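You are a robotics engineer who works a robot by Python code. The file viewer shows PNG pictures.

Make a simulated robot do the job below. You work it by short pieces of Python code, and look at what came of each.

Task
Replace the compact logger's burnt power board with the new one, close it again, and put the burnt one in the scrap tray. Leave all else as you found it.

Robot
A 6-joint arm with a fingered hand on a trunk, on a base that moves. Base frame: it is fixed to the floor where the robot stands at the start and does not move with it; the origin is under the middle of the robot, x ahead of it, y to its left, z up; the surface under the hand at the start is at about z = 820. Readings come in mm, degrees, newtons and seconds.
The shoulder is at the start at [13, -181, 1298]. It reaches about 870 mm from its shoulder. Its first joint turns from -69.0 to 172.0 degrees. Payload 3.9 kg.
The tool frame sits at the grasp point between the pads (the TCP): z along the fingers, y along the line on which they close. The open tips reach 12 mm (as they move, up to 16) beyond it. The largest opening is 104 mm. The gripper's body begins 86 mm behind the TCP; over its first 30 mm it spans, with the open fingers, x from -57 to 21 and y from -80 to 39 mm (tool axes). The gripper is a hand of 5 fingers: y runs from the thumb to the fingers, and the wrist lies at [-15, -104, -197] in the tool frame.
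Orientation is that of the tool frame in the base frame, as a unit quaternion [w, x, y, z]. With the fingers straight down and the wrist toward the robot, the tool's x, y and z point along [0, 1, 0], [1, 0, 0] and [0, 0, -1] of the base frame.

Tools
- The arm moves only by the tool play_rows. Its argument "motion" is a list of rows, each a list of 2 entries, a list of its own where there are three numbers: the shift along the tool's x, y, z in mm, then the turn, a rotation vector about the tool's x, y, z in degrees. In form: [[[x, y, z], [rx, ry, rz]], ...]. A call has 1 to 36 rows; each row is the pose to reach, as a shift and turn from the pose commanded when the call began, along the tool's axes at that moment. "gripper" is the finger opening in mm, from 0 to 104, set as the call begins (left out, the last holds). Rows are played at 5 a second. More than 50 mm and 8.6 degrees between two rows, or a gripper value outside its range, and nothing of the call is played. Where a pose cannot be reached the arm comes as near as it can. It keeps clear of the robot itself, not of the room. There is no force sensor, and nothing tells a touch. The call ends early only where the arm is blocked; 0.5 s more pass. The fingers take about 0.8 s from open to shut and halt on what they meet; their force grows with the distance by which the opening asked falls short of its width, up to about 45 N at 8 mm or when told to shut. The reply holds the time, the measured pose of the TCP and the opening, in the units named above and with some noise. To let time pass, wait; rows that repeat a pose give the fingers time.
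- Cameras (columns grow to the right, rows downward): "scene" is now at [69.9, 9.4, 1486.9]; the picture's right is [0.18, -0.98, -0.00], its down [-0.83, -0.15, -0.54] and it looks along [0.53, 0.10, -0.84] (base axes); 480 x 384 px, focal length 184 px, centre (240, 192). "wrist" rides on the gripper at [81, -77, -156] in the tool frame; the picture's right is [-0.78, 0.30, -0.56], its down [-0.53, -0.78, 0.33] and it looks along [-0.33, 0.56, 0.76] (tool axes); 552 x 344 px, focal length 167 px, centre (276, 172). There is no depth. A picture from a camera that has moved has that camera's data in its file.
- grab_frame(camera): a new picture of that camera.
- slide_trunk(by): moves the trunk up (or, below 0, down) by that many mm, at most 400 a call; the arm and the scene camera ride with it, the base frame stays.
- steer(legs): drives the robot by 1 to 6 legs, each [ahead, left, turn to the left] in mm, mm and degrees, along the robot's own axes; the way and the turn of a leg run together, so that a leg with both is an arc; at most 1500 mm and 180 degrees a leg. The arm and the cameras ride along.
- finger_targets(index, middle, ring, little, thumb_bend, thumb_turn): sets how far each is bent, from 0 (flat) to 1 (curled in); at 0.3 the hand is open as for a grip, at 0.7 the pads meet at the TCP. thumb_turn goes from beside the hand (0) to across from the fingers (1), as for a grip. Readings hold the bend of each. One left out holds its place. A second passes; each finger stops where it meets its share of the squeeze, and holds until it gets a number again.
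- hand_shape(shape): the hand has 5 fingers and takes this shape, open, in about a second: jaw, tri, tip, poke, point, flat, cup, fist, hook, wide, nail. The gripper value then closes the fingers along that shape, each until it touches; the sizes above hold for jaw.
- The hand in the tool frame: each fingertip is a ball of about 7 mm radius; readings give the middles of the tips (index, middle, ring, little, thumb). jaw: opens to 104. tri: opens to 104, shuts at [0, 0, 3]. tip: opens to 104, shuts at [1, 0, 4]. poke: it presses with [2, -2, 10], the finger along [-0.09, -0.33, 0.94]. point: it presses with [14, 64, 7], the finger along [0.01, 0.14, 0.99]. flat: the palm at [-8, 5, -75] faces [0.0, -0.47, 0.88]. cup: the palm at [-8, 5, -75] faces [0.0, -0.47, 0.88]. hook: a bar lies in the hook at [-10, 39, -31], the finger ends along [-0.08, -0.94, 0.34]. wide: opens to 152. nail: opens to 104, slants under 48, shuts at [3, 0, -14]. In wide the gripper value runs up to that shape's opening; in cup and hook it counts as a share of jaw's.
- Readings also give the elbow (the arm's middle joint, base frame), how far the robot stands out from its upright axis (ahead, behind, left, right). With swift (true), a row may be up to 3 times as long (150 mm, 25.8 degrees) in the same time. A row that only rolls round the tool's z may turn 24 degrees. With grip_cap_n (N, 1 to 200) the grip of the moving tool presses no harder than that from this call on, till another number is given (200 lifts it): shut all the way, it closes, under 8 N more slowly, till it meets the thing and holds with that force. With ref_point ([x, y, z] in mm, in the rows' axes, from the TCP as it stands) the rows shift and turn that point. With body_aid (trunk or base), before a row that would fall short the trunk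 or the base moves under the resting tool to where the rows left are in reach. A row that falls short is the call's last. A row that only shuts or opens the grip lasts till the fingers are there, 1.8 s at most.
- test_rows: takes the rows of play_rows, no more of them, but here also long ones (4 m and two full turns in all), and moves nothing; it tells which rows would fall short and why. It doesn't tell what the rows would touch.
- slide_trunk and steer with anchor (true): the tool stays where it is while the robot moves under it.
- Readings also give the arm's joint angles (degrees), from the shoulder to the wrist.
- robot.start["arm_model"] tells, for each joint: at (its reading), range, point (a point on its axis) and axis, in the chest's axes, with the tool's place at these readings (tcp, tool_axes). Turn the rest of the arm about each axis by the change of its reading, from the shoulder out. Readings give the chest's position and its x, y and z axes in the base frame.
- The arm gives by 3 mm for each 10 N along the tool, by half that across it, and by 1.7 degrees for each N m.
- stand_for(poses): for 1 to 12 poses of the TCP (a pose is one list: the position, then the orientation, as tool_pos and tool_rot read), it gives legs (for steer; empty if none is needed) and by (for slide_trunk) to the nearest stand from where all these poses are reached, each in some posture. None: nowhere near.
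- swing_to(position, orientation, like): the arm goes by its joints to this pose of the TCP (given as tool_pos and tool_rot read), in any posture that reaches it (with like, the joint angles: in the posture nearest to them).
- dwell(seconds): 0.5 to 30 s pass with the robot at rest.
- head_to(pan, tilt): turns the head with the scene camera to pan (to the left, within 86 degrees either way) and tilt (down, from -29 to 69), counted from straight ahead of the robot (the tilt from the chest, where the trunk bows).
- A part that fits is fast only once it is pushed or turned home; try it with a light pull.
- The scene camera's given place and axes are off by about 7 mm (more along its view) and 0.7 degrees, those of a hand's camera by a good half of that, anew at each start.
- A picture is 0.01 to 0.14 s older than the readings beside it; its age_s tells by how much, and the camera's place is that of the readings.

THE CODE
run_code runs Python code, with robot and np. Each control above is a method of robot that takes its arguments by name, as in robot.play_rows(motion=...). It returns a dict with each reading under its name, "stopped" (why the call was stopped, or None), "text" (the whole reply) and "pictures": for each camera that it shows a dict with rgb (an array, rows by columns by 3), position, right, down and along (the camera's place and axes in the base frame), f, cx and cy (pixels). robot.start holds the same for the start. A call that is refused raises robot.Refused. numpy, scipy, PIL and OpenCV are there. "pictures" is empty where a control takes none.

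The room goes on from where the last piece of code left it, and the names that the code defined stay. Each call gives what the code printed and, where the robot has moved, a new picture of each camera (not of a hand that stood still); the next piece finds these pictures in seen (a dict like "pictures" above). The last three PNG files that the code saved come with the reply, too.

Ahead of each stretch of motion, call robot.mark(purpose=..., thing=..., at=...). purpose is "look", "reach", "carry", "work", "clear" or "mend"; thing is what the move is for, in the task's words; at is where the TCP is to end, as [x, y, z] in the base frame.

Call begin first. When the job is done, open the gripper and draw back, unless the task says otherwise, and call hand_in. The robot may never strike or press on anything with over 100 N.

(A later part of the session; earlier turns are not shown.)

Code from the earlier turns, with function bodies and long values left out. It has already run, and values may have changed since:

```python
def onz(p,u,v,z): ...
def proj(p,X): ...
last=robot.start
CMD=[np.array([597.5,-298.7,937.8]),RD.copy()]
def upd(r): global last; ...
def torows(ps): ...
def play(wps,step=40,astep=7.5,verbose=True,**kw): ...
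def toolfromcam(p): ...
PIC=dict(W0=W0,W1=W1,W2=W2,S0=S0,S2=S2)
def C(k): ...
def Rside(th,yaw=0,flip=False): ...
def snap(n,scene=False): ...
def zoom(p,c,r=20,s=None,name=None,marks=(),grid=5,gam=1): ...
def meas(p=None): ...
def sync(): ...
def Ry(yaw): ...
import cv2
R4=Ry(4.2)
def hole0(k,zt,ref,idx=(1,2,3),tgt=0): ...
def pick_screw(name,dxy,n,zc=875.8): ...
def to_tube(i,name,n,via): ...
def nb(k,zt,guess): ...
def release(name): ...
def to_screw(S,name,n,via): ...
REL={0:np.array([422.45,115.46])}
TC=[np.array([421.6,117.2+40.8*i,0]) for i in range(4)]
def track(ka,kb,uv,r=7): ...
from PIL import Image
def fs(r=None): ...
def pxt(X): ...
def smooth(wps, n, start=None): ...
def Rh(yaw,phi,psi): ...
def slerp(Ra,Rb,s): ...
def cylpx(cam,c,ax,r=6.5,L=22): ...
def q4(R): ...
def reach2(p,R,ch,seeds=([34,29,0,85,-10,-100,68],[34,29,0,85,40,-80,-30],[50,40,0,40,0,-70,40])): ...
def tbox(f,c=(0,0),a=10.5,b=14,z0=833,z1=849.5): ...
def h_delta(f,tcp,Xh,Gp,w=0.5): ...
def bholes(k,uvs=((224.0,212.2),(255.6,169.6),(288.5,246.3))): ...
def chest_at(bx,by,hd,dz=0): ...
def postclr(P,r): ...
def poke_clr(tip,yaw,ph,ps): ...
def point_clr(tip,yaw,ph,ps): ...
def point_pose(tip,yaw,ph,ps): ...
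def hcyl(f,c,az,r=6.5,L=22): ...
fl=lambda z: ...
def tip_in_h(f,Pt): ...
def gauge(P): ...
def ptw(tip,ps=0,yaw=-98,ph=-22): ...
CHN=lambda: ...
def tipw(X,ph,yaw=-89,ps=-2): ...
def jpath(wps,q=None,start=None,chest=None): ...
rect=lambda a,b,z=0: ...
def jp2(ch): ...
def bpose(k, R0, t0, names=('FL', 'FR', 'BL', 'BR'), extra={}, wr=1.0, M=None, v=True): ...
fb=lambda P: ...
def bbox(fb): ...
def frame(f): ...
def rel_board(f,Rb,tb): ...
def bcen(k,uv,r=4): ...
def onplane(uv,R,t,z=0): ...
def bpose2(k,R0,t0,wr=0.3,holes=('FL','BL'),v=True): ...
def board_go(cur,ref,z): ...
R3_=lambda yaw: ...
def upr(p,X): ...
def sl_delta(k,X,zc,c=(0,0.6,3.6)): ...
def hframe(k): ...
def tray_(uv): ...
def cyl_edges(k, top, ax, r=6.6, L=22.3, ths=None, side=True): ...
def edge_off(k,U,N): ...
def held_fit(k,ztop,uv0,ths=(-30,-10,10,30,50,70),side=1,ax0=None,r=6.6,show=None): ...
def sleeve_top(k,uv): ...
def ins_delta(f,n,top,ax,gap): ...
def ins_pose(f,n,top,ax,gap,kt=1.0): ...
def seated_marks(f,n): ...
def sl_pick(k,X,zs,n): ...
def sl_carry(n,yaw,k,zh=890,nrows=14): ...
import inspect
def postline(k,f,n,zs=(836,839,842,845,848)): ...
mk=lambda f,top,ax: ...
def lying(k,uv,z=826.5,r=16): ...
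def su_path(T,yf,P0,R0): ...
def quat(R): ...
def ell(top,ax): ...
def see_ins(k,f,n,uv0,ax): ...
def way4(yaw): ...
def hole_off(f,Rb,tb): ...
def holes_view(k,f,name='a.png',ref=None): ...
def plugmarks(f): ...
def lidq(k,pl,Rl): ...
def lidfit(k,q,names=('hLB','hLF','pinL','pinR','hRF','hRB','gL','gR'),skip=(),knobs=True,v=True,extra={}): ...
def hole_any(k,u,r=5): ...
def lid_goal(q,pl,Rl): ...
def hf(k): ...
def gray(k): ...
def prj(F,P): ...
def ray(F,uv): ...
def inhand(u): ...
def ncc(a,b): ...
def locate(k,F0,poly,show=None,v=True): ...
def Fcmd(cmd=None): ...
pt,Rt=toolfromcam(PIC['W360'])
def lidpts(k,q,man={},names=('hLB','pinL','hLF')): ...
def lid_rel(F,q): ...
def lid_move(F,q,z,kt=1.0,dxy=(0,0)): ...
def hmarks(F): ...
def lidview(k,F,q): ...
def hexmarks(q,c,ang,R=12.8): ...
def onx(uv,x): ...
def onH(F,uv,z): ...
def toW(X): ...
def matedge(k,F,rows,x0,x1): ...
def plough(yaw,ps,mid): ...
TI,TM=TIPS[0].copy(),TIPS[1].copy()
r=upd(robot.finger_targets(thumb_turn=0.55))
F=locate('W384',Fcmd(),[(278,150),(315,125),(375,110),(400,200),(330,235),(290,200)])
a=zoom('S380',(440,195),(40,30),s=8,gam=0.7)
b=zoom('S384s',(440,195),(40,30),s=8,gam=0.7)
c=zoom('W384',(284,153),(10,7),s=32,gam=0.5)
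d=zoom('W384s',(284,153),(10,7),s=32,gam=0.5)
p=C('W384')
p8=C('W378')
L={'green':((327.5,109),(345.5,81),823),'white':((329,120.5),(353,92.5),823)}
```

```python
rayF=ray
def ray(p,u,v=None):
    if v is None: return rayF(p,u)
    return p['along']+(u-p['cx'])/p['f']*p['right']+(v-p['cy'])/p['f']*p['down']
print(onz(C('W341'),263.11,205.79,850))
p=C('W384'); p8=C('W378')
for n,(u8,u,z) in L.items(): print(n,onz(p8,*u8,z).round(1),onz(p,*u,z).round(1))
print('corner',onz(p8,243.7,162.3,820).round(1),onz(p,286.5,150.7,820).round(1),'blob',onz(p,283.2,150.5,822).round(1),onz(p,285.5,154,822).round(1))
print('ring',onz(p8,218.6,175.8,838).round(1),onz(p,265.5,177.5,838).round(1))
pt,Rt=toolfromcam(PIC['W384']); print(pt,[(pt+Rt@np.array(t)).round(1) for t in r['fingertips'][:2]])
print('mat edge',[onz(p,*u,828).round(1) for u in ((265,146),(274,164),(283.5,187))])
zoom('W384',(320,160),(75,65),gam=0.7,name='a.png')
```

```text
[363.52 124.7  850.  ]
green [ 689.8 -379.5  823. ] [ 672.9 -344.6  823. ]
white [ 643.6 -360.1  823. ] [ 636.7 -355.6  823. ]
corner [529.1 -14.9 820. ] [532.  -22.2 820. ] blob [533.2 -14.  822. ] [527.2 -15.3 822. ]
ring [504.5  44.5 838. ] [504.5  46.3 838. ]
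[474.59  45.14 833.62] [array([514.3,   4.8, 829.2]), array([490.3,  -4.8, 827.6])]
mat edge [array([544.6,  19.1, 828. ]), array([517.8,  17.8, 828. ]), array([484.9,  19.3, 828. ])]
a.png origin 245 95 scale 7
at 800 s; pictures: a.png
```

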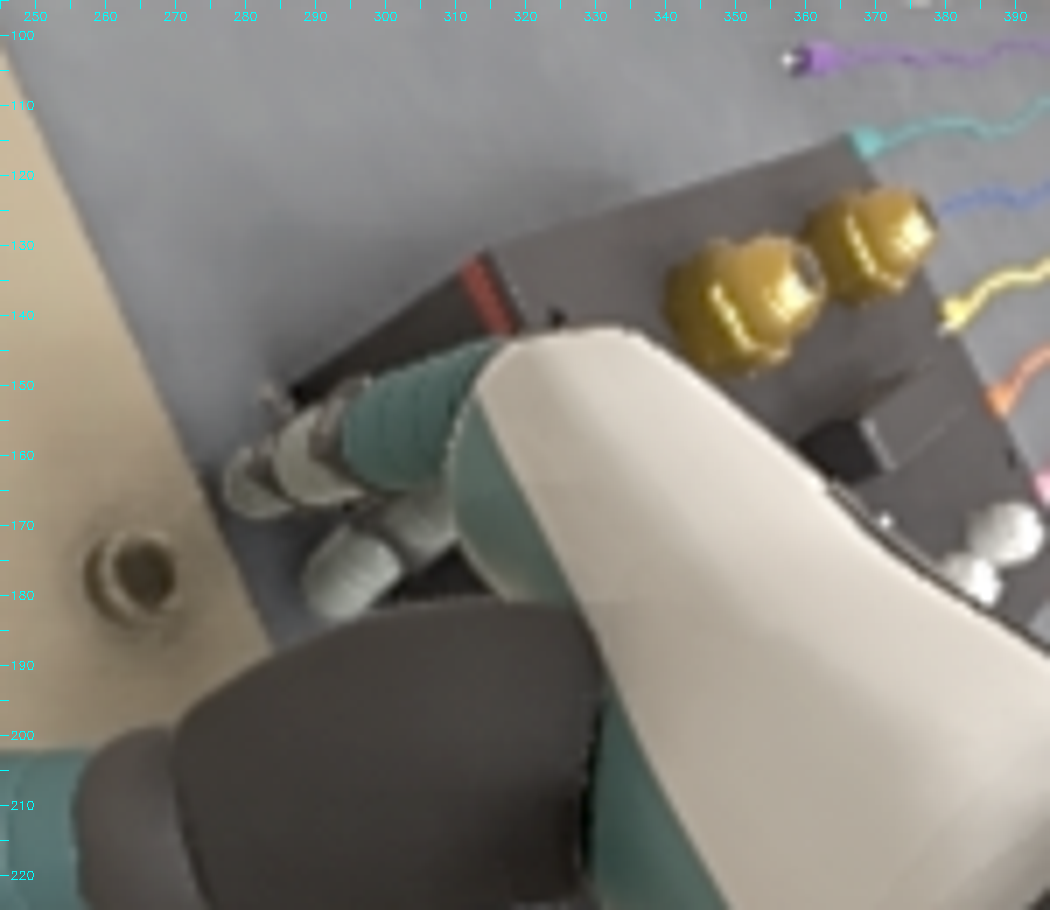

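```python
sync(); p0,R0=CMD[0].copy(),CMD[1].copy(); R1=Rh(-52,0,0)
robot.mark(purpose='mend',thing='screw',at=[float(p0[0]-8),float(p0[1]+6),float(p0[2]+28)])
play([(p0+[-2,4,2],R0),(p0+[-5,6,12],slerp(R0,R1,.5)),(p0+[-8,6,28],R1)]); fs()
r=upd(robot.finger_targets(middle=1.0)); print(r['bend'],r['fingertips']); snap('385',True)
p=C('W385'); zoom('W385',proj(p,np.array([525,-14,822.])),(20,16),gam=0.6,name='a.png')
```

```text
t 800.7 stop None pos [469.1  49.4 861.4] err [ 1.5 -2.5 -1.1] rerr [ 0.9  0.4 -0.4] w 108.8 q [19.2, 16.6, 0.0, 105.3, -11.5, -97.7, 47.4]
t 800.7 p [469.1, 49.4, 861.4] w 108.8 bend [0.32, 0.33, 1.0, 1.0, 0.34, 0.57] I [ 6.7 55.9  4.5] M [-11.6  55.1   3.6] T [ 64.2 -51.  -13.8]
[0.32, 0.86, 1.0, 1.0, 0.34, 0.56] [[6.7, 55.9, 4.5], [-9.9, -16.1, -28.2], [-24.3, -9.7, -61.8], [-36.4, -8.9, -67.4], [65.0, -51.3, -15.4]]
a.png origin 255 142 scale 31
at 802 s; pictures: scene, wrist, a.png
```

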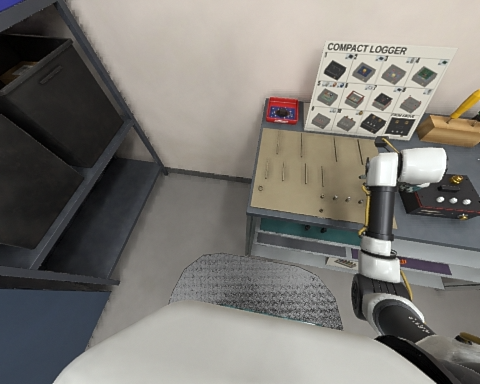

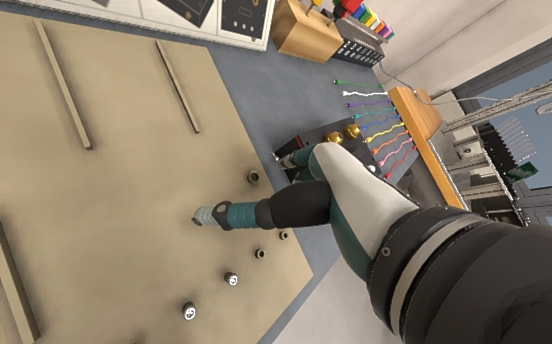

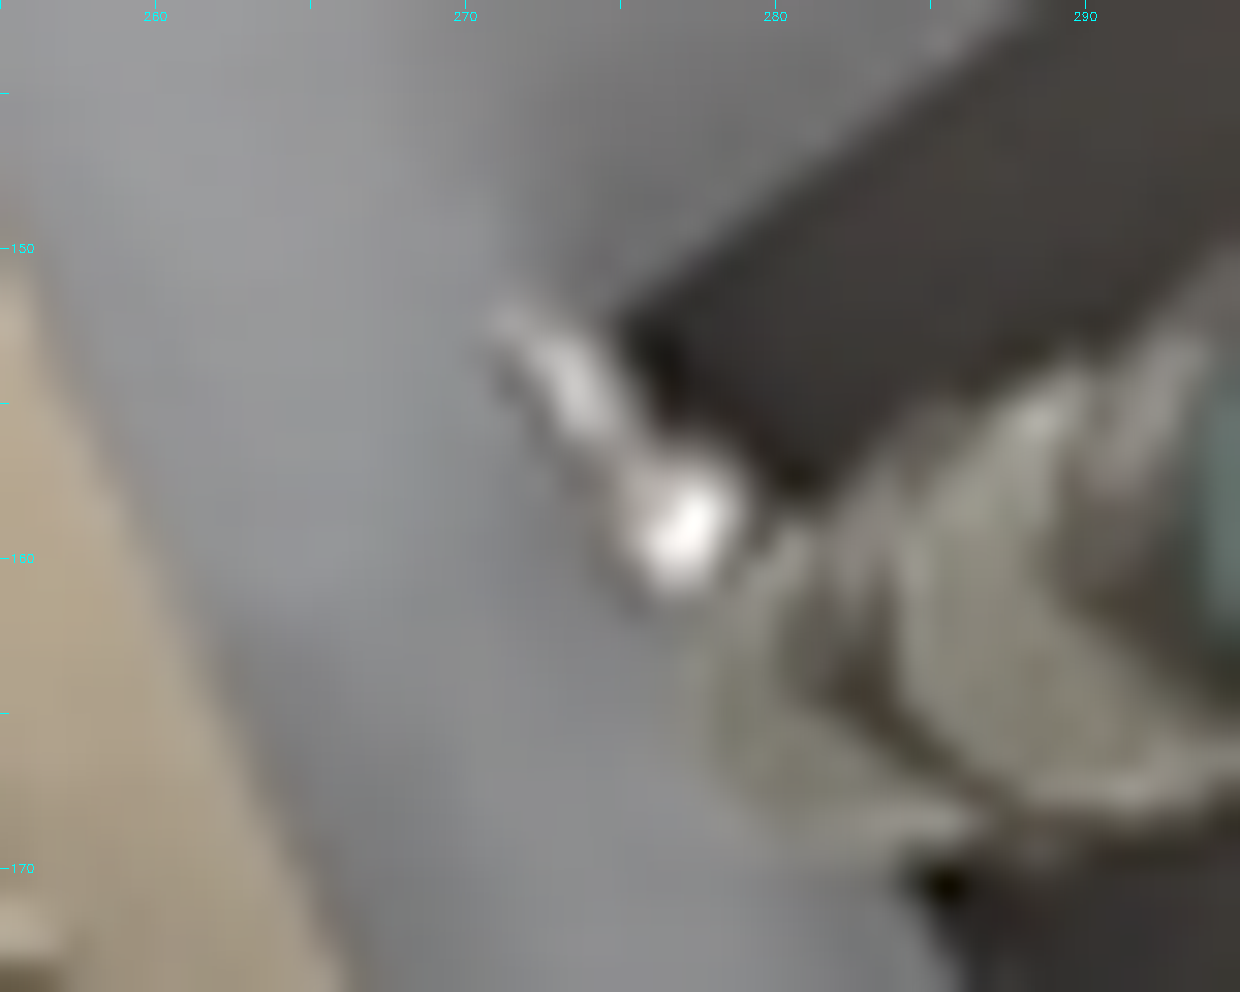

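```python
p=C('W385'); print('head',onz(p,276.8,159.0,823.6).round(1),'tip',onz(p,271.3,152.3,822).round(1),'corner',onz(p,274.6,152.2,820).round(1),'wall',onz(p,286,173.5,820).round(1),'mat',onz(p,261,162,828).round(1))
pt,Rt=toolfromcam(PIC['W385']); print(pt,(pt+Rt@np.array([6.7,55.9,4.5])).round(1),meas()[0],CMD[0])
zoom('W385',(320,165),(75,62),gam=0.7,name='a.png')
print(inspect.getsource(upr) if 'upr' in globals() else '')
```

```text
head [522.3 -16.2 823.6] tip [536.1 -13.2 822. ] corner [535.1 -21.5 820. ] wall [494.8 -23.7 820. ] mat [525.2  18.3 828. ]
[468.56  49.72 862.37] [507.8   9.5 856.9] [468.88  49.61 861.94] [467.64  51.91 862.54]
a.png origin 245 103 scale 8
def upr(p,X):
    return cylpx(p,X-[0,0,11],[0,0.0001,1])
at 802 s; pictures: a.png
```

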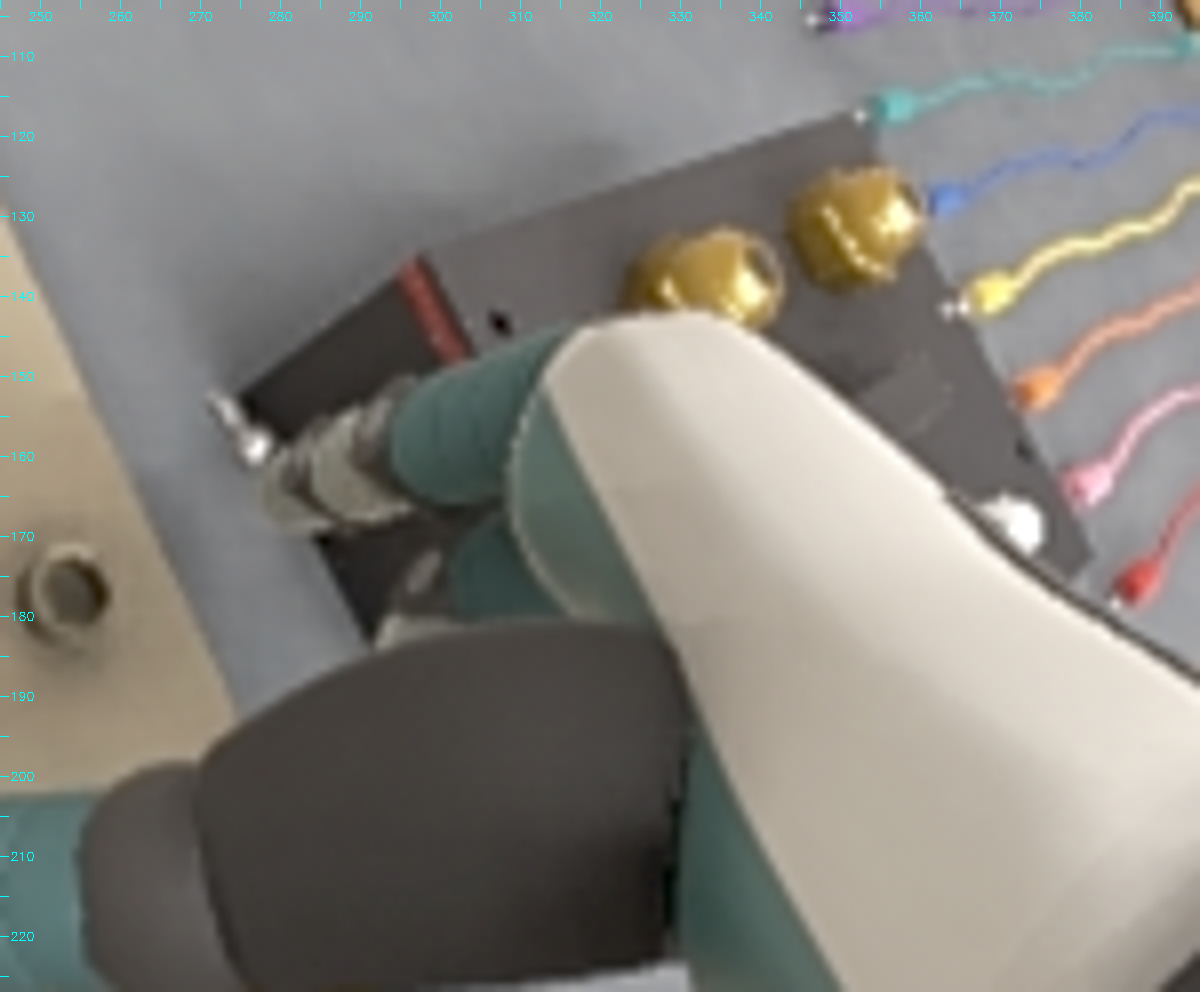

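```python
sync(); TI=np.array([6.5,55.9,4.2])
def idx(yaw,X,ps=0):
    R=Rh(yaw,0,ps); return np.array(X,float)-R@TI,R
w=[idx(-58,(505,-6,850)),idx(-62,(504,-14,836)),idx(-62,(505,-15,827.3))]
w2=[idx(-62,(535,-14,827.3)),idx(-62,(580,-14,827.3))]
t=robot.test_rows(motion=torows(w+w2))['text']; print(t); print(min(x[2] for x in jpath(w+w2)))
robot.mark(purpose='mend',thing='screw',at=[float(v) for v in w2[-1][0]])
play(smooth(w,7)); fs(); snap('386')
p=C('W386'); pt,Rt=toolfromcam(PIC['W386']); print((pt+Rt@TI).round(1))
zoom('W386',(280,162),(22,18),gam=0.6,name='a.png',marks=[proj(p,np.array(x)) for x in ((522.3,-16.2,823.6),(536.1,-13.2,822),(535.1,-21.5,820),(494.8,-23.7,820))])
```

```text
every row is in reach
fingertips at the last pose, as now bent (base frame): [[579.0, -15.0, 828.0], [531.0, 41.0, 860.0], [520.0, 29.0, 894.0], [511.0, 23.0, 898.0], [580.0, 107.0, 846.0]]
(38, 'logger', 13)
t 804.0 stop None pos [472.   32.4 833.9] err [-1.   1.1  2.4] rerr [-0.3 -0.6  0.4] w 107.1 q [19.1, 15.6, 0.0, 98.2, -16.8, -93.9, 56.0]
t 804.0 p [472.0, 32.4, 833.9] w 107.1 bend [0.33, 1.0, 1.0, 1.0, 0.34, 0.56] I [ 6.5 54.   4.3] M [ -9.9  -7.2 -56.9] T [ 65.  -51.3 -15.4]
[504.7 -13.8 829.2]
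a.png origin 258 144 scale 27
at 804 s; pictures: scene, wrist, a.png
```

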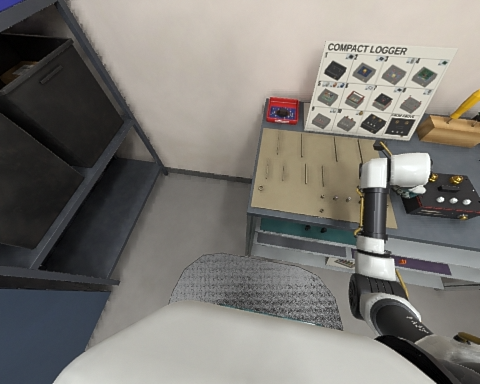

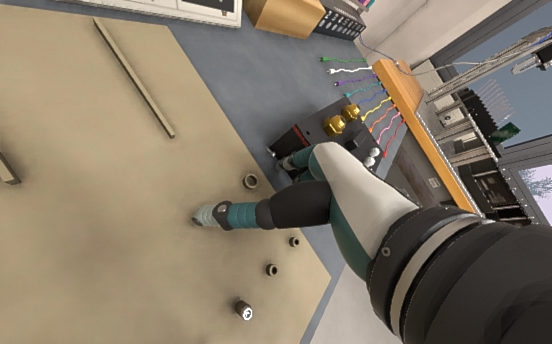

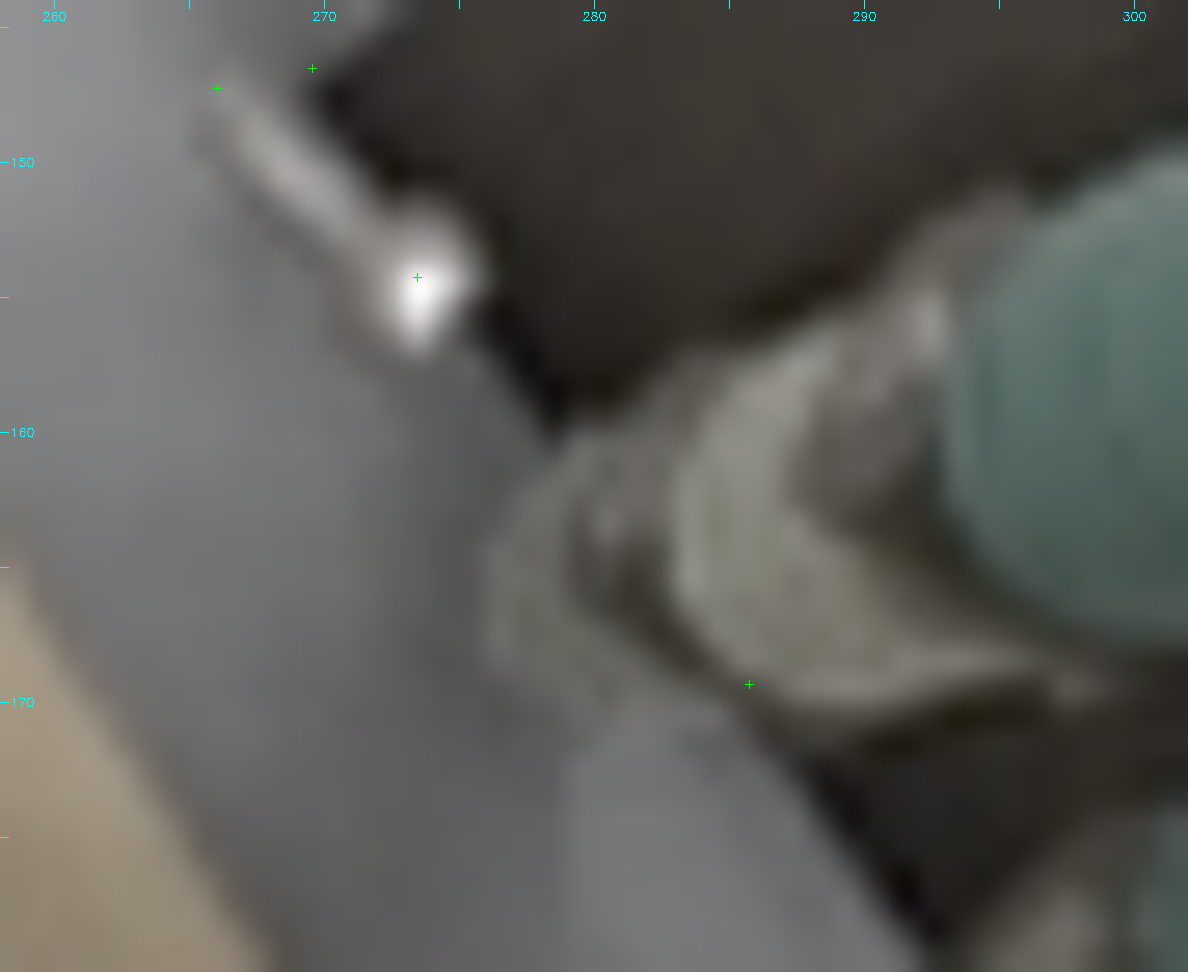

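```python
play([idx(-62,(x,-14.4+(x-505)*0.05,827.0)) for x in (508,513,519,525,531,537,543,548,551)]); fs(); snap('387')
p=C('W387'); pt,Rt=toolfromcam(PIC['W387']); print((pt+Rt@TI).round(1))
zoom('W387',(280,162),(22,18),gam=0.6,name='a.png')
```

```text
t 806.3 stop None pos [518.6  34.8 830.4] err [-0.4  0.6 -0.8] rerr [-0.1 -0.3  0.2] w 109.3 q [27.3, 12.6, 0.0, 86.5, -19.7, -90.1, 55.2]
t 806.3 p [518.6, 34.8, 830.4] w 109.3 bend [0.32, 1.0, 1.0, 1.0, 0.33, 0.58] I [ 6.1 57.5  2.3] M [ -9.9  -7.2 -56.9] T [ 65.  -51.3 -15.4]
[551.1 -12.  826.5]
a.png origin 258 144 scale 27
at 807 s; pictures: scene, wrist, a.png
```

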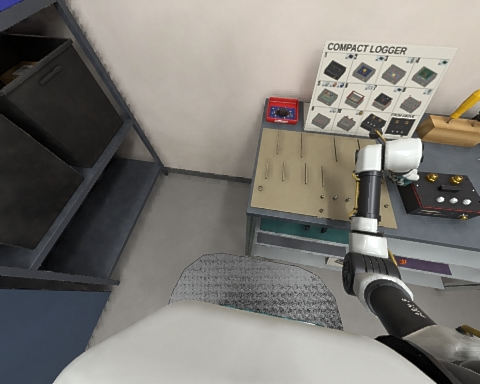

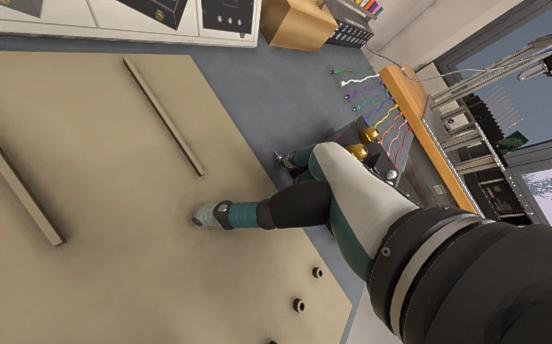

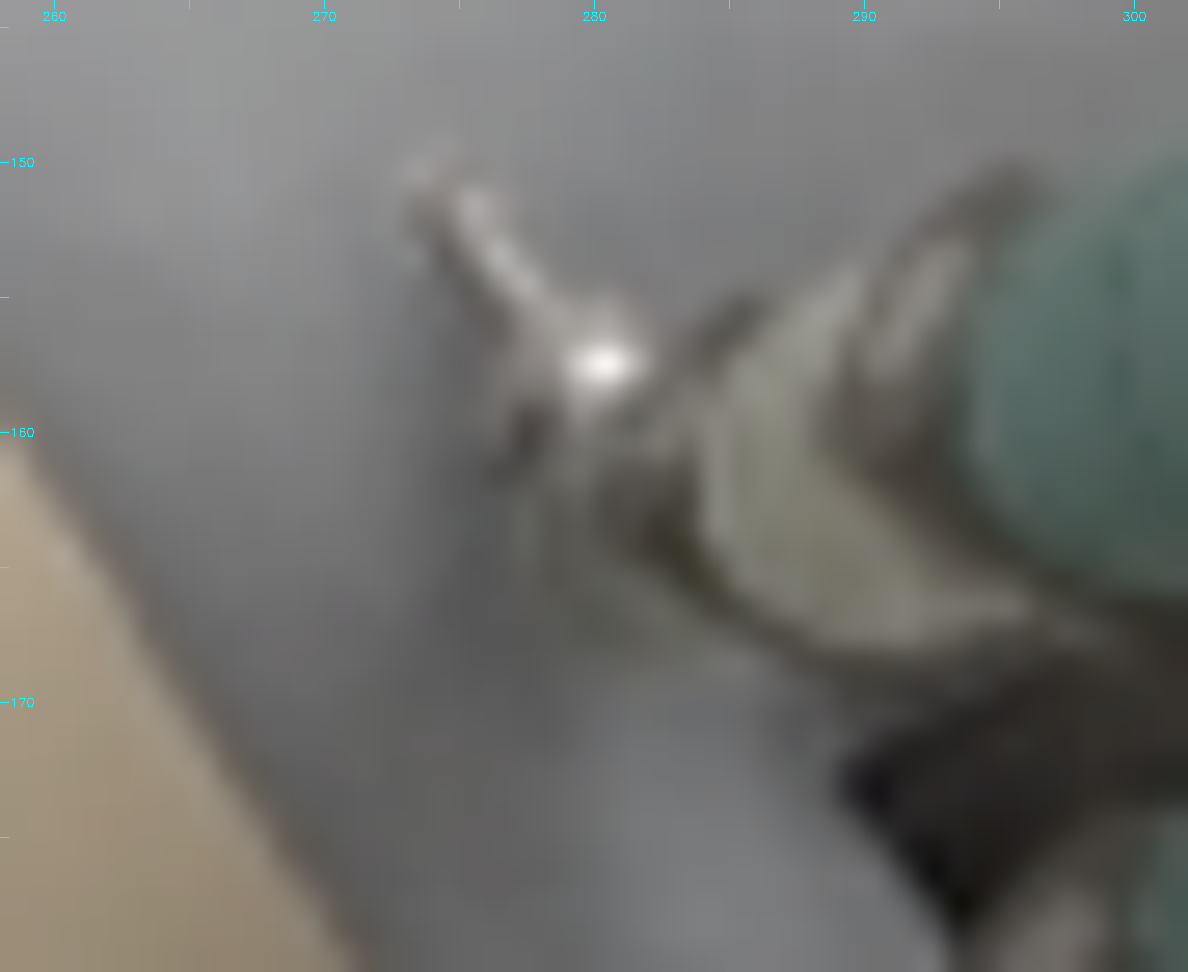

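```python
play([idx(-62,(x,-12.2-(x-551)*0.12,827.4)) for x in (554,559,565,571,575,577)],verbose=False)
robot.mark(purpose='clear',thing='screw',at=[535.,50.,885.])
play(smooth([idx(-62,(573,-15,832)),idx(-62,(570,-10,855)),idx(-55,(560,5,885))],6)); fs(); snap('388',True)
p=C('W388'); zoom('W388',proj(p,np.array([592,-18,822.])),(20,16),gam=0.7,name='a.png')
```

```text
t 809.9 stop None pos [520.7  47.4 888.9] err [-1.9  0.3 -0.3] rerr [-0.4 -0.1 -0.1] w 108.9 q [30.5, 12.7, 0.0, 93.7, -17.6, -96.5, 45.8]
t 809.9 p [520.7, 47.4, 888.9] w 108.9 bend [0.32, 1.0, 1.0, 1.0, 0.34, 0.57] I [ 6.2 56.8  4.3] M [ -9.9  -7.2 -56.9] T [ 65.  -51.3 -15.4]
a.png origin 241 141 scale 31
at 810 s; pictures: scene, wrist, a.png
```

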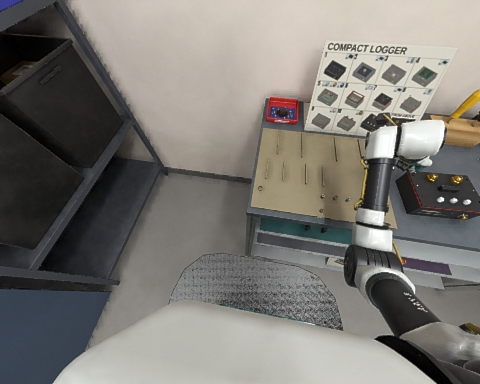

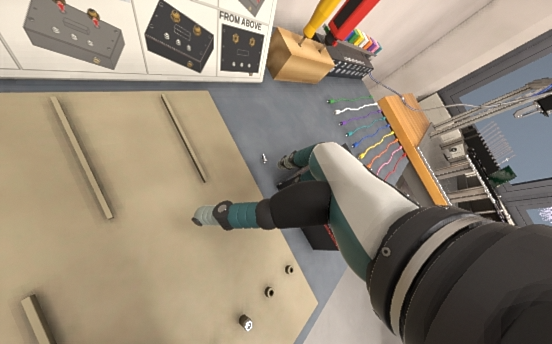

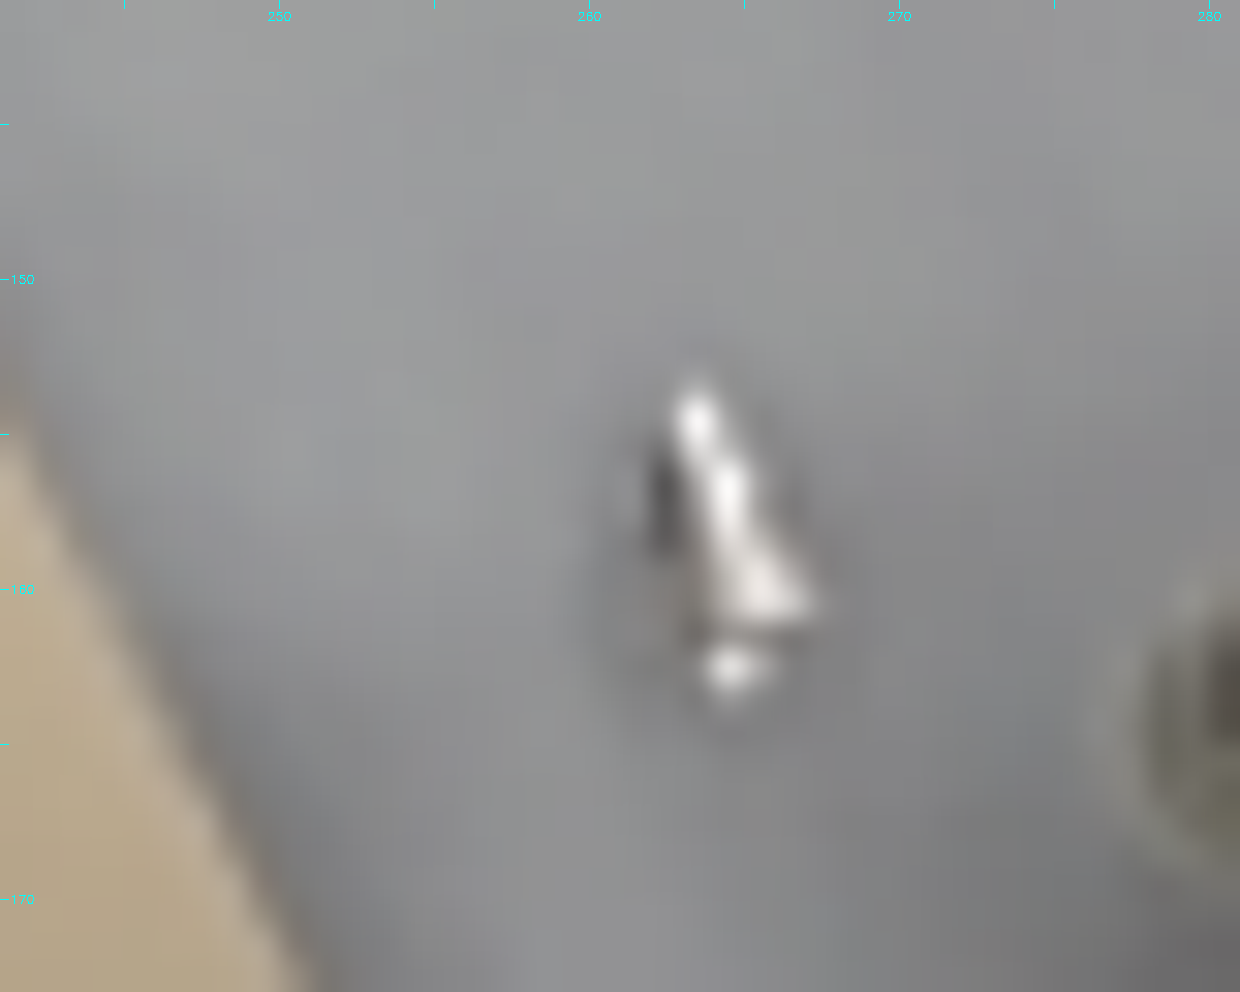

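```python
p=C('W388'); SH=onz(p,264.7,160.8,823.6); ST=onz(p,262.9,153.6,822); print(SH.round(1),ST.round(1),np.degrees(np.arctan2(*(ST-SH)[1::-1])))
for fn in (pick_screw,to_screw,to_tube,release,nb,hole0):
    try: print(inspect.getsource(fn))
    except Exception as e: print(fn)
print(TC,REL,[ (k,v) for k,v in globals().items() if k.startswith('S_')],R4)
```

```text
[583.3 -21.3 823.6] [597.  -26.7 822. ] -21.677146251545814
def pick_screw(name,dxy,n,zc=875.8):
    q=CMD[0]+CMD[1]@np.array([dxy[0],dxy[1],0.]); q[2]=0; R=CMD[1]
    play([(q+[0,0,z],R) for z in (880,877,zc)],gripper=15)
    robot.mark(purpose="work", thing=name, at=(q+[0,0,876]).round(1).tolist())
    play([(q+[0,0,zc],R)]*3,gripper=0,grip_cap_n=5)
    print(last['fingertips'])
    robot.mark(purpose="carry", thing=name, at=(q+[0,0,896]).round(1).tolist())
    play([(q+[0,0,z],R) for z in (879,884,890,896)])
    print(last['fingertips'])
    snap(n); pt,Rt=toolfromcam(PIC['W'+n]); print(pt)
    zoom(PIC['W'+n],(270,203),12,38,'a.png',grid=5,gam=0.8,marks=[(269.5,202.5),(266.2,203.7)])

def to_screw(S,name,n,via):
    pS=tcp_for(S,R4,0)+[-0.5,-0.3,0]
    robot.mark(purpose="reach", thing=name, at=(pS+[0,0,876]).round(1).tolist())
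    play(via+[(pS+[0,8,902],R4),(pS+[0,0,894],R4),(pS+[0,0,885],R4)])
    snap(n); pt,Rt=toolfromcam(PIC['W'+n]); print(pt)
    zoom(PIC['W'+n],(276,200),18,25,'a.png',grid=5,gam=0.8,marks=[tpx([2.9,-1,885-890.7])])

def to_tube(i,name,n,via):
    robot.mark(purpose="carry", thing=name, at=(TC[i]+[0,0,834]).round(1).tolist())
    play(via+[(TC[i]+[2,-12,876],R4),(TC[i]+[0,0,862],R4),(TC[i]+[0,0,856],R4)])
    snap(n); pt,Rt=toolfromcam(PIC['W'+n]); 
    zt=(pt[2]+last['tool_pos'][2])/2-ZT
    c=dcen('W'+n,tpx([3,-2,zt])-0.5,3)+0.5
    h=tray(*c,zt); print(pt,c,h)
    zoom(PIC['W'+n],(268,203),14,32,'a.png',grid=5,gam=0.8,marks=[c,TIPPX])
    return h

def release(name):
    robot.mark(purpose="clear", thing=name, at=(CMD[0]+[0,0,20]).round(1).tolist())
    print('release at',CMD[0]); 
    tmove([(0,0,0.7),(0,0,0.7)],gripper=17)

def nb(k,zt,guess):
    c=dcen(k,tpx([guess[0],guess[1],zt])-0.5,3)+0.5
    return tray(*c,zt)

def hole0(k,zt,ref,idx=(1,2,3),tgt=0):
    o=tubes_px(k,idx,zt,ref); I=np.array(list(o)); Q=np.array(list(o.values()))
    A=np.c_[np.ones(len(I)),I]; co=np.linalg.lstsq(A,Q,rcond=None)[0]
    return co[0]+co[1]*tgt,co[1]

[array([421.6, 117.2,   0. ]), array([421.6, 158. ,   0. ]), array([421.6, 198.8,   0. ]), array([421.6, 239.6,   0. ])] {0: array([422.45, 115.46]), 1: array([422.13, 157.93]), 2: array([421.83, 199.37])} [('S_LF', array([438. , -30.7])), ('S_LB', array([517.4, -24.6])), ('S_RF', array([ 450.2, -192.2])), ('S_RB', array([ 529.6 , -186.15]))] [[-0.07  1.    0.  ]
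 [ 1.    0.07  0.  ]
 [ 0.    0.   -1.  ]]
at 810 s; pictures: none, as the robot has not moved
```

```python
HOLE={'LF':np.array([437,-33.]),'LB':np.array([517.5,-30.]),'RF':np.array([444,-195.]),'RB':np.array([524,-192.])}
for yaw in (4,-10,-25):
    R=Ry(yaw); print(yaw)
    for n,h in HOLE.items():
        w=[(np.array([470,100,890.]),slerp(CMD[1],R,.6)),(np.array([422,160,860.]),R),(np.array([422,160,833.]),R),(np.array([422,160,880.]),R),(np.array([430,40,925.]),R),(np.r_[h,925],R),(np.r_[h,880],R)]
        o=jpath(w); print('  ',n,max(x[0] for x in o),max(x[1][1] for x in o),min(x[2] for x in o),o[-1][1],robot.test_rows(motion=torows(w))['text'][:70].split('\n')[0])
```

```text
4
   LF 11.2 85 (69, 'logger', 13) [-14, 80, 109, 61, -41, 23] would fall short: row 5, 6, 7 (row 5: the arm can't take that pose fro
   LB 3.6 81 (69, 'logger', 13) [23, 45, 91, 47, -74, -3] would fall short: row 5 (row 5: the arm can't take that pose from this
   RF 13.2 90 (69, 'logger', 13) [18, 65, 71, 77, -61, -25] would fall short: row 5, 6, 7 (row 5: the arm can't take that pose fro
   RB 3.6 83 (69, 'logger', 13) [53, 47, 40, 52, -70, -41] would fall short: row 5, 6 (row 5: the arm can't take that pose from t
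-10
   LF 8.8 82 (69, 'logger', 13) [-10, 72, 112, 46, -53, 39] would fall short: row 6, 7 (row 6: the arm can't take that pose from t
   LB 0.0 65 (69, 'logger', 13) [22, 41, 94, 34, -76, 12] every row is in reach
   RF 12.8 87 (69, 'logger', 13) [10, 67, 78, 67, -55, -1] would fall short: row 6, 7 (row 6: the arm can't take that pose from t
   RB 0.0 68 (69, 'logger', 13) [43, 47, 54, 46, -66, -17] every row is in reach
-25
   LF 0.0 75 (69, 'logger', 13) [-2, 59, 113, 33, -70, 48] would fall short: row 6 (row 6: the arm can't take that pose from this
   LB 0.0 47 (69, 'logger', 13) [23, 36, 94, 20, -80, 26] every row is in reach
   RF 6.8 84 (69, 'logger', 13) [7, 66, 83, 52, -56, 23] would fall short: row 6, 7 (row 6: the arm can't take that pose from t
   RB 0.0 56 (69, 'logger', 13) [39, 46, 60, 34, -66, 4] every row is in reach
at 810 s; pictures: scene, wrist
```

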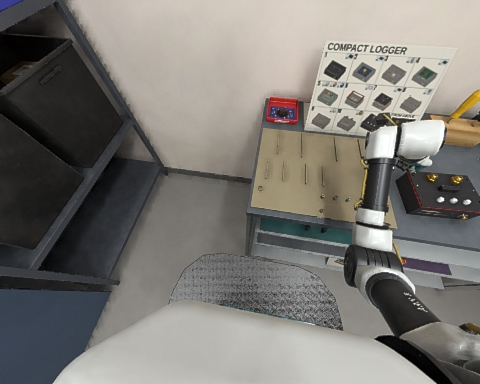

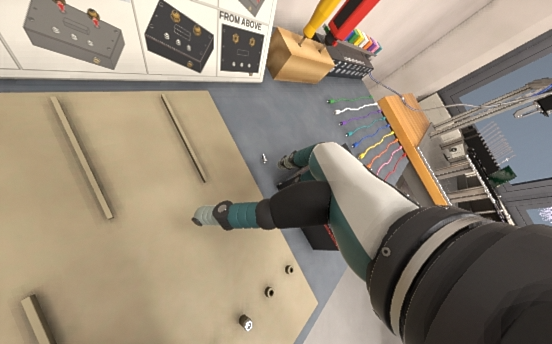

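```python
for yaw in (-38,-48):
    R=Ry(yaw); print(yaw)
    for n,h in HOLE.items():
        w=[(np.array([470,100,890.]),slerp(CMD[1],R,.6)),(np.array([422,198,860.]),R),(np.array([422,198,833.]),R),(np.array([422,160,880.]),R),(np.array([445,40,920.]),R),(np.r_[h+[8,10],915],R),(np.r_[h,900],R),(np.r_[h,880],R)]
        o=jpath(w); print('  ',n,max(x[0] for x in o),max(x[1][1] for x in o),min(x[2] for x in o),o[-1][1],robot.test_rows(motion=torows(w))['text'][:70].split('\n')[0])
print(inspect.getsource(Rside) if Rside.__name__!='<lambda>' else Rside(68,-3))
for b in ((-13,434),(-13,360),(-13,300),(-13,240),(-13,150),(0,90),(-60,300),(-132,190)):
    ch=chest_at(*b,0)
    print(b,'pick',reach2((585,-21,813),Ry(68),ch)[:3],[(psi,)+reach2((517.5,-30,892),Rh(psi,75,0),ch)[:2] for psi in (0,20,40)],[(psi,)+reach2((437,-33,892),Rh(psi,75,0),ch)[:2] for psi in (30,50)])
```

```text
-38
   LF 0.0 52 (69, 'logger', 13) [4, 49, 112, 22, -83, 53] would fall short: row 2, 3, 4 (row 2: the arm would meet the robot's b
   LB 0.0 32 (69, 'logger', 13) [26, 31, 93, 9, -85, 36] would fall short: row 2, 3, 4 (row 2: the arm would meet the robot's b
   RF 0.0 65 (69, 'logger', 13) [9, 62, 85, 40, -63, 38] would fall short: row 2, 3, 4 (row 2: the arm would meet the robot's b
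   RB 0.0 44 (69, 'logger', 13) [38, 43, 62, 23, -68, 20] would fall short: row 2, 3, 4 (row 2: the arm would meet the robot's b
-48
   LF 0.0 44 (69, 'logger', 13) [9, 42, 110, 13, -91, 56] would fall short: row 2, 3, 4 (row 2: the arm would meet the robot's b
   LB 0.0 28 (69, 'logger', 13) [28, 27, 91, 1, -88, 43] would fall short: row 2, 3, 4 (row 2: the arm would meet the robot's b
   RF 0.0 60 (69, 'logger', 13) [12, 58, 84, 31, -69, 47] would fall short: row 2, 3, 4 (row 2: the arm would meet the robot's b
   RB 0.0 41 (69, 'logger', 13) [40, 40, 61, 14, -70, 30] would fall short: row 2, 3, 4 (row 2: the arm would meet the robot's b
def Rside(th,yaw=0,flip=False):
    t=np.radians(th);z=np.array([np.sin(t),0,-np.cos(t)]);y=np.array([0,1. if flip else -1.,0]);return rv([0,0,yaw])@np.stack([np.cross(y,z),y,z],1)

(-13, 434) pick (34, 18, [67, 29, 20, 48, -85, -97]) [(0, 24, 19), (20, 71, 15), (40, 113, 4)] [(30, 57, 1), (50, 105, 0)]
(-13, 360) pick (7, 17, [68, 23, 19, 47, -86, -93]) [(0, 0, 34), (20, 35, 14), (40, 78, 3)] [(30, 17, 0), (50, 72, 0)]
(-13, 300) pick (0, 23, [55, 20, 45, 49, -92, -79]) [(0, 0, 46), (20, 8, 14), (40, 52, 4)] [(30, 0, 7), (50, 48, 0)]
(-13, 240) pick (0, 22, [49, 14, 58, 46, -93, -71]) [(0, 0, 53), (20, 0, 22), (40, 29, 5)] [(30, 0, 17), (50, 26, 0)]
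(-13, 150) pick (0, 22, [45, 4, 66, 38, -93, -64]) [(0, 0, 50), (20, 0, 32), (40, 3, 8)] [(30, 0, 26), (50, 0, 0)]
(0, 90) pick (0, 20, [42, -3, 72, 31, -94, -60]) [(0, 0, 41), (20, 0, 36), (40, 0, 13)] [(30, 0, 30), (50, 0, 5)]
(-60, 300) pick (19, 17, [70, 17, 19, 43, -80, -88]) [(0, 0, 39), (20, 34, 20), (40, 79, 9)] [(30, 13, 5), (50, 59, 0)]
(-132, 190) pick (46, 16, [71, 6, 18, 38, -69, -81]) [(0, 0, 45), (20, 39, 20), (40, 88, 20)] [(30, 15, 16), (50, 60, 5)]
at 810 s; pictures: scene, wrist
```

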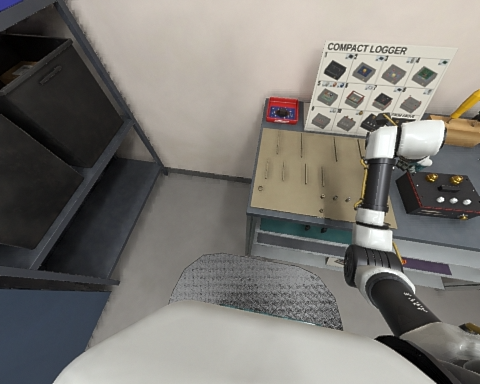

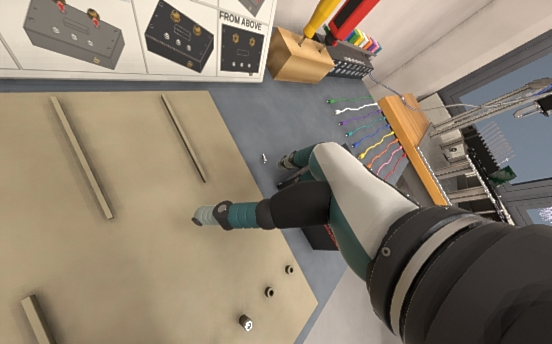

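```python
for b in ((-13,300),(-13,240),(-13,150),(0,90),(-60,150),(-132,190)):
    ch=chest_at(*b,0)
    for n in ('RF','RB'):
        print(b,n,[(al,)+reach2(np.r_[HOLE[n],892],Rh(al-90,75,0),ch,seeds=([34,29,0,85,-10,-100,68],[0,60,0,90,60,-50,-30],[-20,60,0,110,90,-40,-60],[0,60,0,90,-60,50,100])) for al in (50,70,90)])
```

```text
(-13, 300) RF [(50, 0, 43, [-21, 60, 80, 9, 26, 129], (39, 'bench', 13)), (70, 0, 16, [6, 64, 59, 148, -59, -15], (39, 'bench', 10)), (90, 12, 18, [46, 52, 20, 111, -97, -22], (33, 'bench', 10))]
(-13, 300) RB [(50, 0, 29, [5, 59, 75, 135, -26, 1], (25, 'bench', 10)), (70, 0, 38, [34, 51, 40, 121, -68, -10], (24, 'bench', 10)), (90, 41, 19, [53, 48, 21, 104, -88, -19], (46, 'logger', 13))]
(-13, 240) RF [(50, 0, 35, [-31, 70, 103, 67, 17, 77], (39, 'bench', 13)), (70, 0, 7, [-6, 67, 76, 157, -45, -17], (39, 'bench', 10)), (90, 0, 33, [23, 54, 52, 129, -82, -12], (24, 'bench', 10))]
(-13, 240) RB [(50, 0, 50, [-2, 57, 91, 114, -13, 22], (26, 'logger', 12)), (70, 0, 38, [17, 52, 66, 126, -52, -1], (25, 'bench', 10)), (90, 11, 19, [53, 44, 21, 104, -89, -19], (32, 'bench', 10))]
(-13, 150) RF [(50, 0, 28, [-28, 71, 116, 122, 16, 22], (39, 'bench', 13)), (70, 0, 6, [-13, 68, 95, 158, -27, -18], (39, 'bench', 10)), (90, 0, 30, [7, 56, 79, 134, -61, -6], (24, 'bench', 10))]
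(-13, 150) RB [(50, 0, 40, [-4, 40, 104, 52, -16, 68], (26, 'logger', 12)), (70, 0, 49, [7, 49, 88, 115, -37, 12], (26, 'bench', 10)), (90, 0, 43, [28, 43, 62, 114, -72, -2], (25, 'bench', 10))]
(0, 90) RF [(50, 0, 27, [-24, 37, 117, 8, -8, 105], (39, 'bench', 13)), (70, 0, 11, [-17, 67, 107, 153, -16, -14], (39, 'bench', 10)), (90, 0, 32, [-1, 56, 94, 132, -50, -2], (25, 'bench', 10))]
(0, 90) RB [(50, 0, 33, [-6, 29, 111, 35, -21, 74], (26, 'logger', 12)), (70, 0, 43, [2, 44, 101, 98, -31, 26], (30, 'bench', 10)), (90, 0, 52, [18, 41, 80, 112, -62, 6], (25, 'bench', 10))]
(-60, 150) RF [(50, 0, 36, [-12, 44, 108, 43, -9, 80], (39, 'bench', 13)), (70, 0, 36, [-1, 56, 92, 128, -31, 5], (36, 'bench', 10)), (90, 0, 43, [19, 48, 70, 121, -68, -2], (25, 'bench', 10))]
(-60, 150) RB [(50, 0, 48, [7, 34, 96, 58, -22, 57], (26, 'logger', 12)), (70, 0, 59, [19, 41, 78, 105, -44, 14], (27, 'bench', 10)), (90, 0, 36, [45, 36, 41, 104, -79, -8], (24, 'bench', 10))]
(-132, 190) RF [(50, 0, 51, [6, 42, 93, 75, -19, 48], (39, 'bench', 13)), (70, 0, 51, [22, 45, 70, 113, -49, 6], (36, 'bench', 10)), (90, 7, 20, [56, 38, 22, 101, -85, -18], (29, 'bench', 10))]
(-132, 190) RB [(50, 0, 56, [25, 33, 74, 76, -29, 34], (26, 'logger', 12)), (70, 0, 33, [49, 34, 35, 101, -60, -6], (24, 'bench', 10)), (90, 47, 20, [60, 34, 22, 94, -75, -14], (48, 'logger', 13))]
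at 810 s; pictures: none, as the robot has not moved
```

```python
PC3=np.array([2.9,-1.8,0])
def over(X,R,z): q=np.r_[X[:2],0]-R@PC3; q[2]=z; return q
R=Ry(-30); tg=over(np.array([422.,117.]),R,851)
w=[(np.array([470,85,885.]),slerp(CMD[1],R,.6)),(tg+[3,-2,16],R),(tg,R)]
t=robot.test_rows(motion=torows(w+[(tg-[0,0,18],R)]))['text']; print(t)
if t.startswith('every'):
    robot.mark(purpose='reach',thing='screw',at=[float(tg[0]),float(tg[1]),834.])
    upd(robot.hand_shape(shape='nail'))
    play(smooth(w,10),gripper=17,grip_cap_n=200); fs(); snap('389')
    zoom('W389',(270,203),(16,14),gam=0.8,name='a.png',marks=[pxt(PC3+[0,0,851-842.5])[0]])
```

```text
every row is in reach
fingertips at the last pose, as now bent (base frame): [[473.0, 90.0, 828.0], [410.0, 108.0, 889.0], [400.0, 97.0, 895.0], [395.0, 87.0, 899.0], [409.0, 195.0, 846.0]]
t 813.2 stop None pos [420.7 113.1 848.3] err [-1.4 -0.5 -2.7] rerr [ 0.1 -0.4  0.1] w 16.5 q [6.4, 12.6, 0.0, 122.0, -6.7, -92.7, 30.7]
t 813.2 p [420.7, 113.1, 848.3] w 16.5 bend [0.73, 0.93, 0.95, 0.96, 0.5, 1.0] I [  3.2  14.4 -13.7] M [ -9.2  -4.1 -46.7] T [  1.8 -15.8 -15.1]
a.png origin 254 189 scale 35
at 813 s; pictures: scene, wrist, a.png
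```

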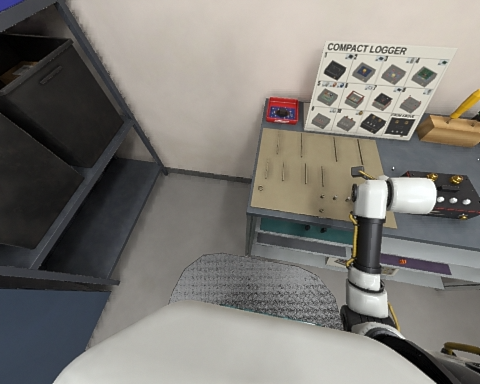

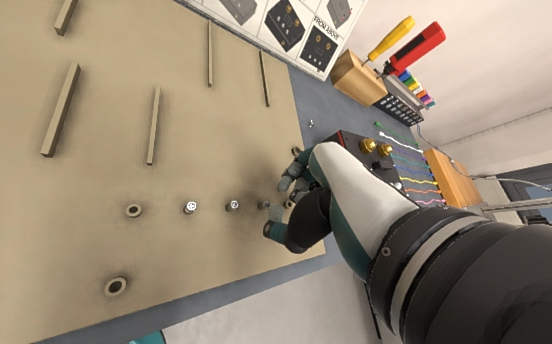

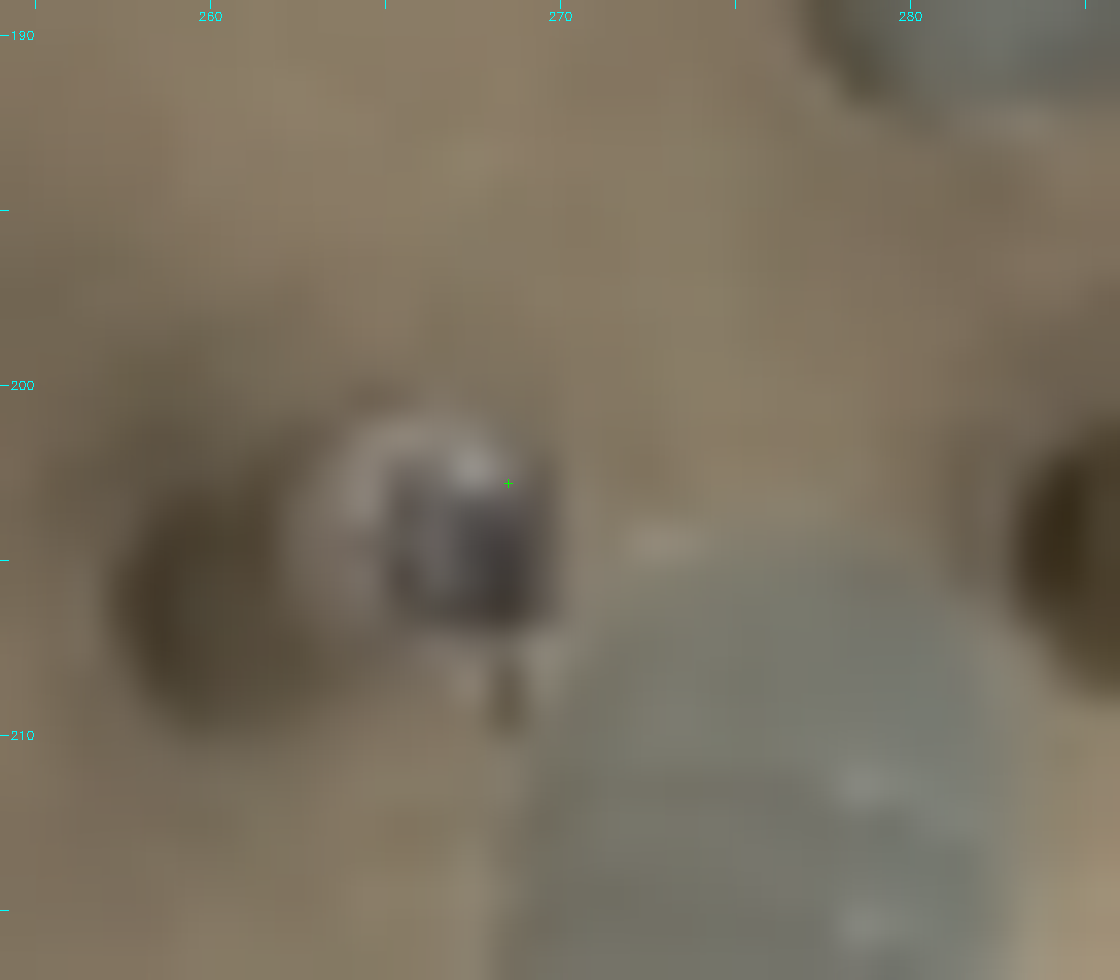

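```python
p=C('W389'); pt,Rt=toolfromcam(PIC['W389']); print(pt)
ims=[zoom('W389',u,(11,10),s=20,gam=0.9) for u in ((134,211),(190,208),(232,206))]
Image.fromarray(np.hstack(ims)).save('a.png')
ks=[]
for k in PIC:
    if k[0]!='W': continue
    q_,R_=toolfromcam(PIC[k])
    if abs(q_[0]-422)<6 and 105<q_[1]<205 and q_[2]<860 and R_[2,2]<-0.95 and k!='W389': ks.append(k); print(k,q_.round(1))
ims=[]
for k in ks[-12:]:
    im=zoom(k,(272,202),(14,12),s=12,gam=0.8); cv2.putText(im,k,(250,280),0,.7,(255,255,0),2); ims.append(im)
while len(ims)%4: ims.append(ims[0]*0)
Image.fromarray(np.vstack([np.hstack(ims[i:i+4]) for i in range(0,len(ims),4)])).save('b.png')
```

```text
[420.48 113.16 849.59]
W107 [424.  118.6 848. ]
W108 [420.6 116.4 844.4]
W109 [421.9 115.2 839.5]
W110 [422.7 116.  834.2]
W111 [423.4 114.4 855.7]
W114 [420.2 156.5 855.6]
W115 [420.9 158.  847.8]
W116 [422.2 157.5 834.5]
W119 [422.7 199.3 855.5]
W120 [422.6 200.3 847.6]
W121 [422.  200.6 834.6]
at 813 s; pictures: a.png, b.png
```

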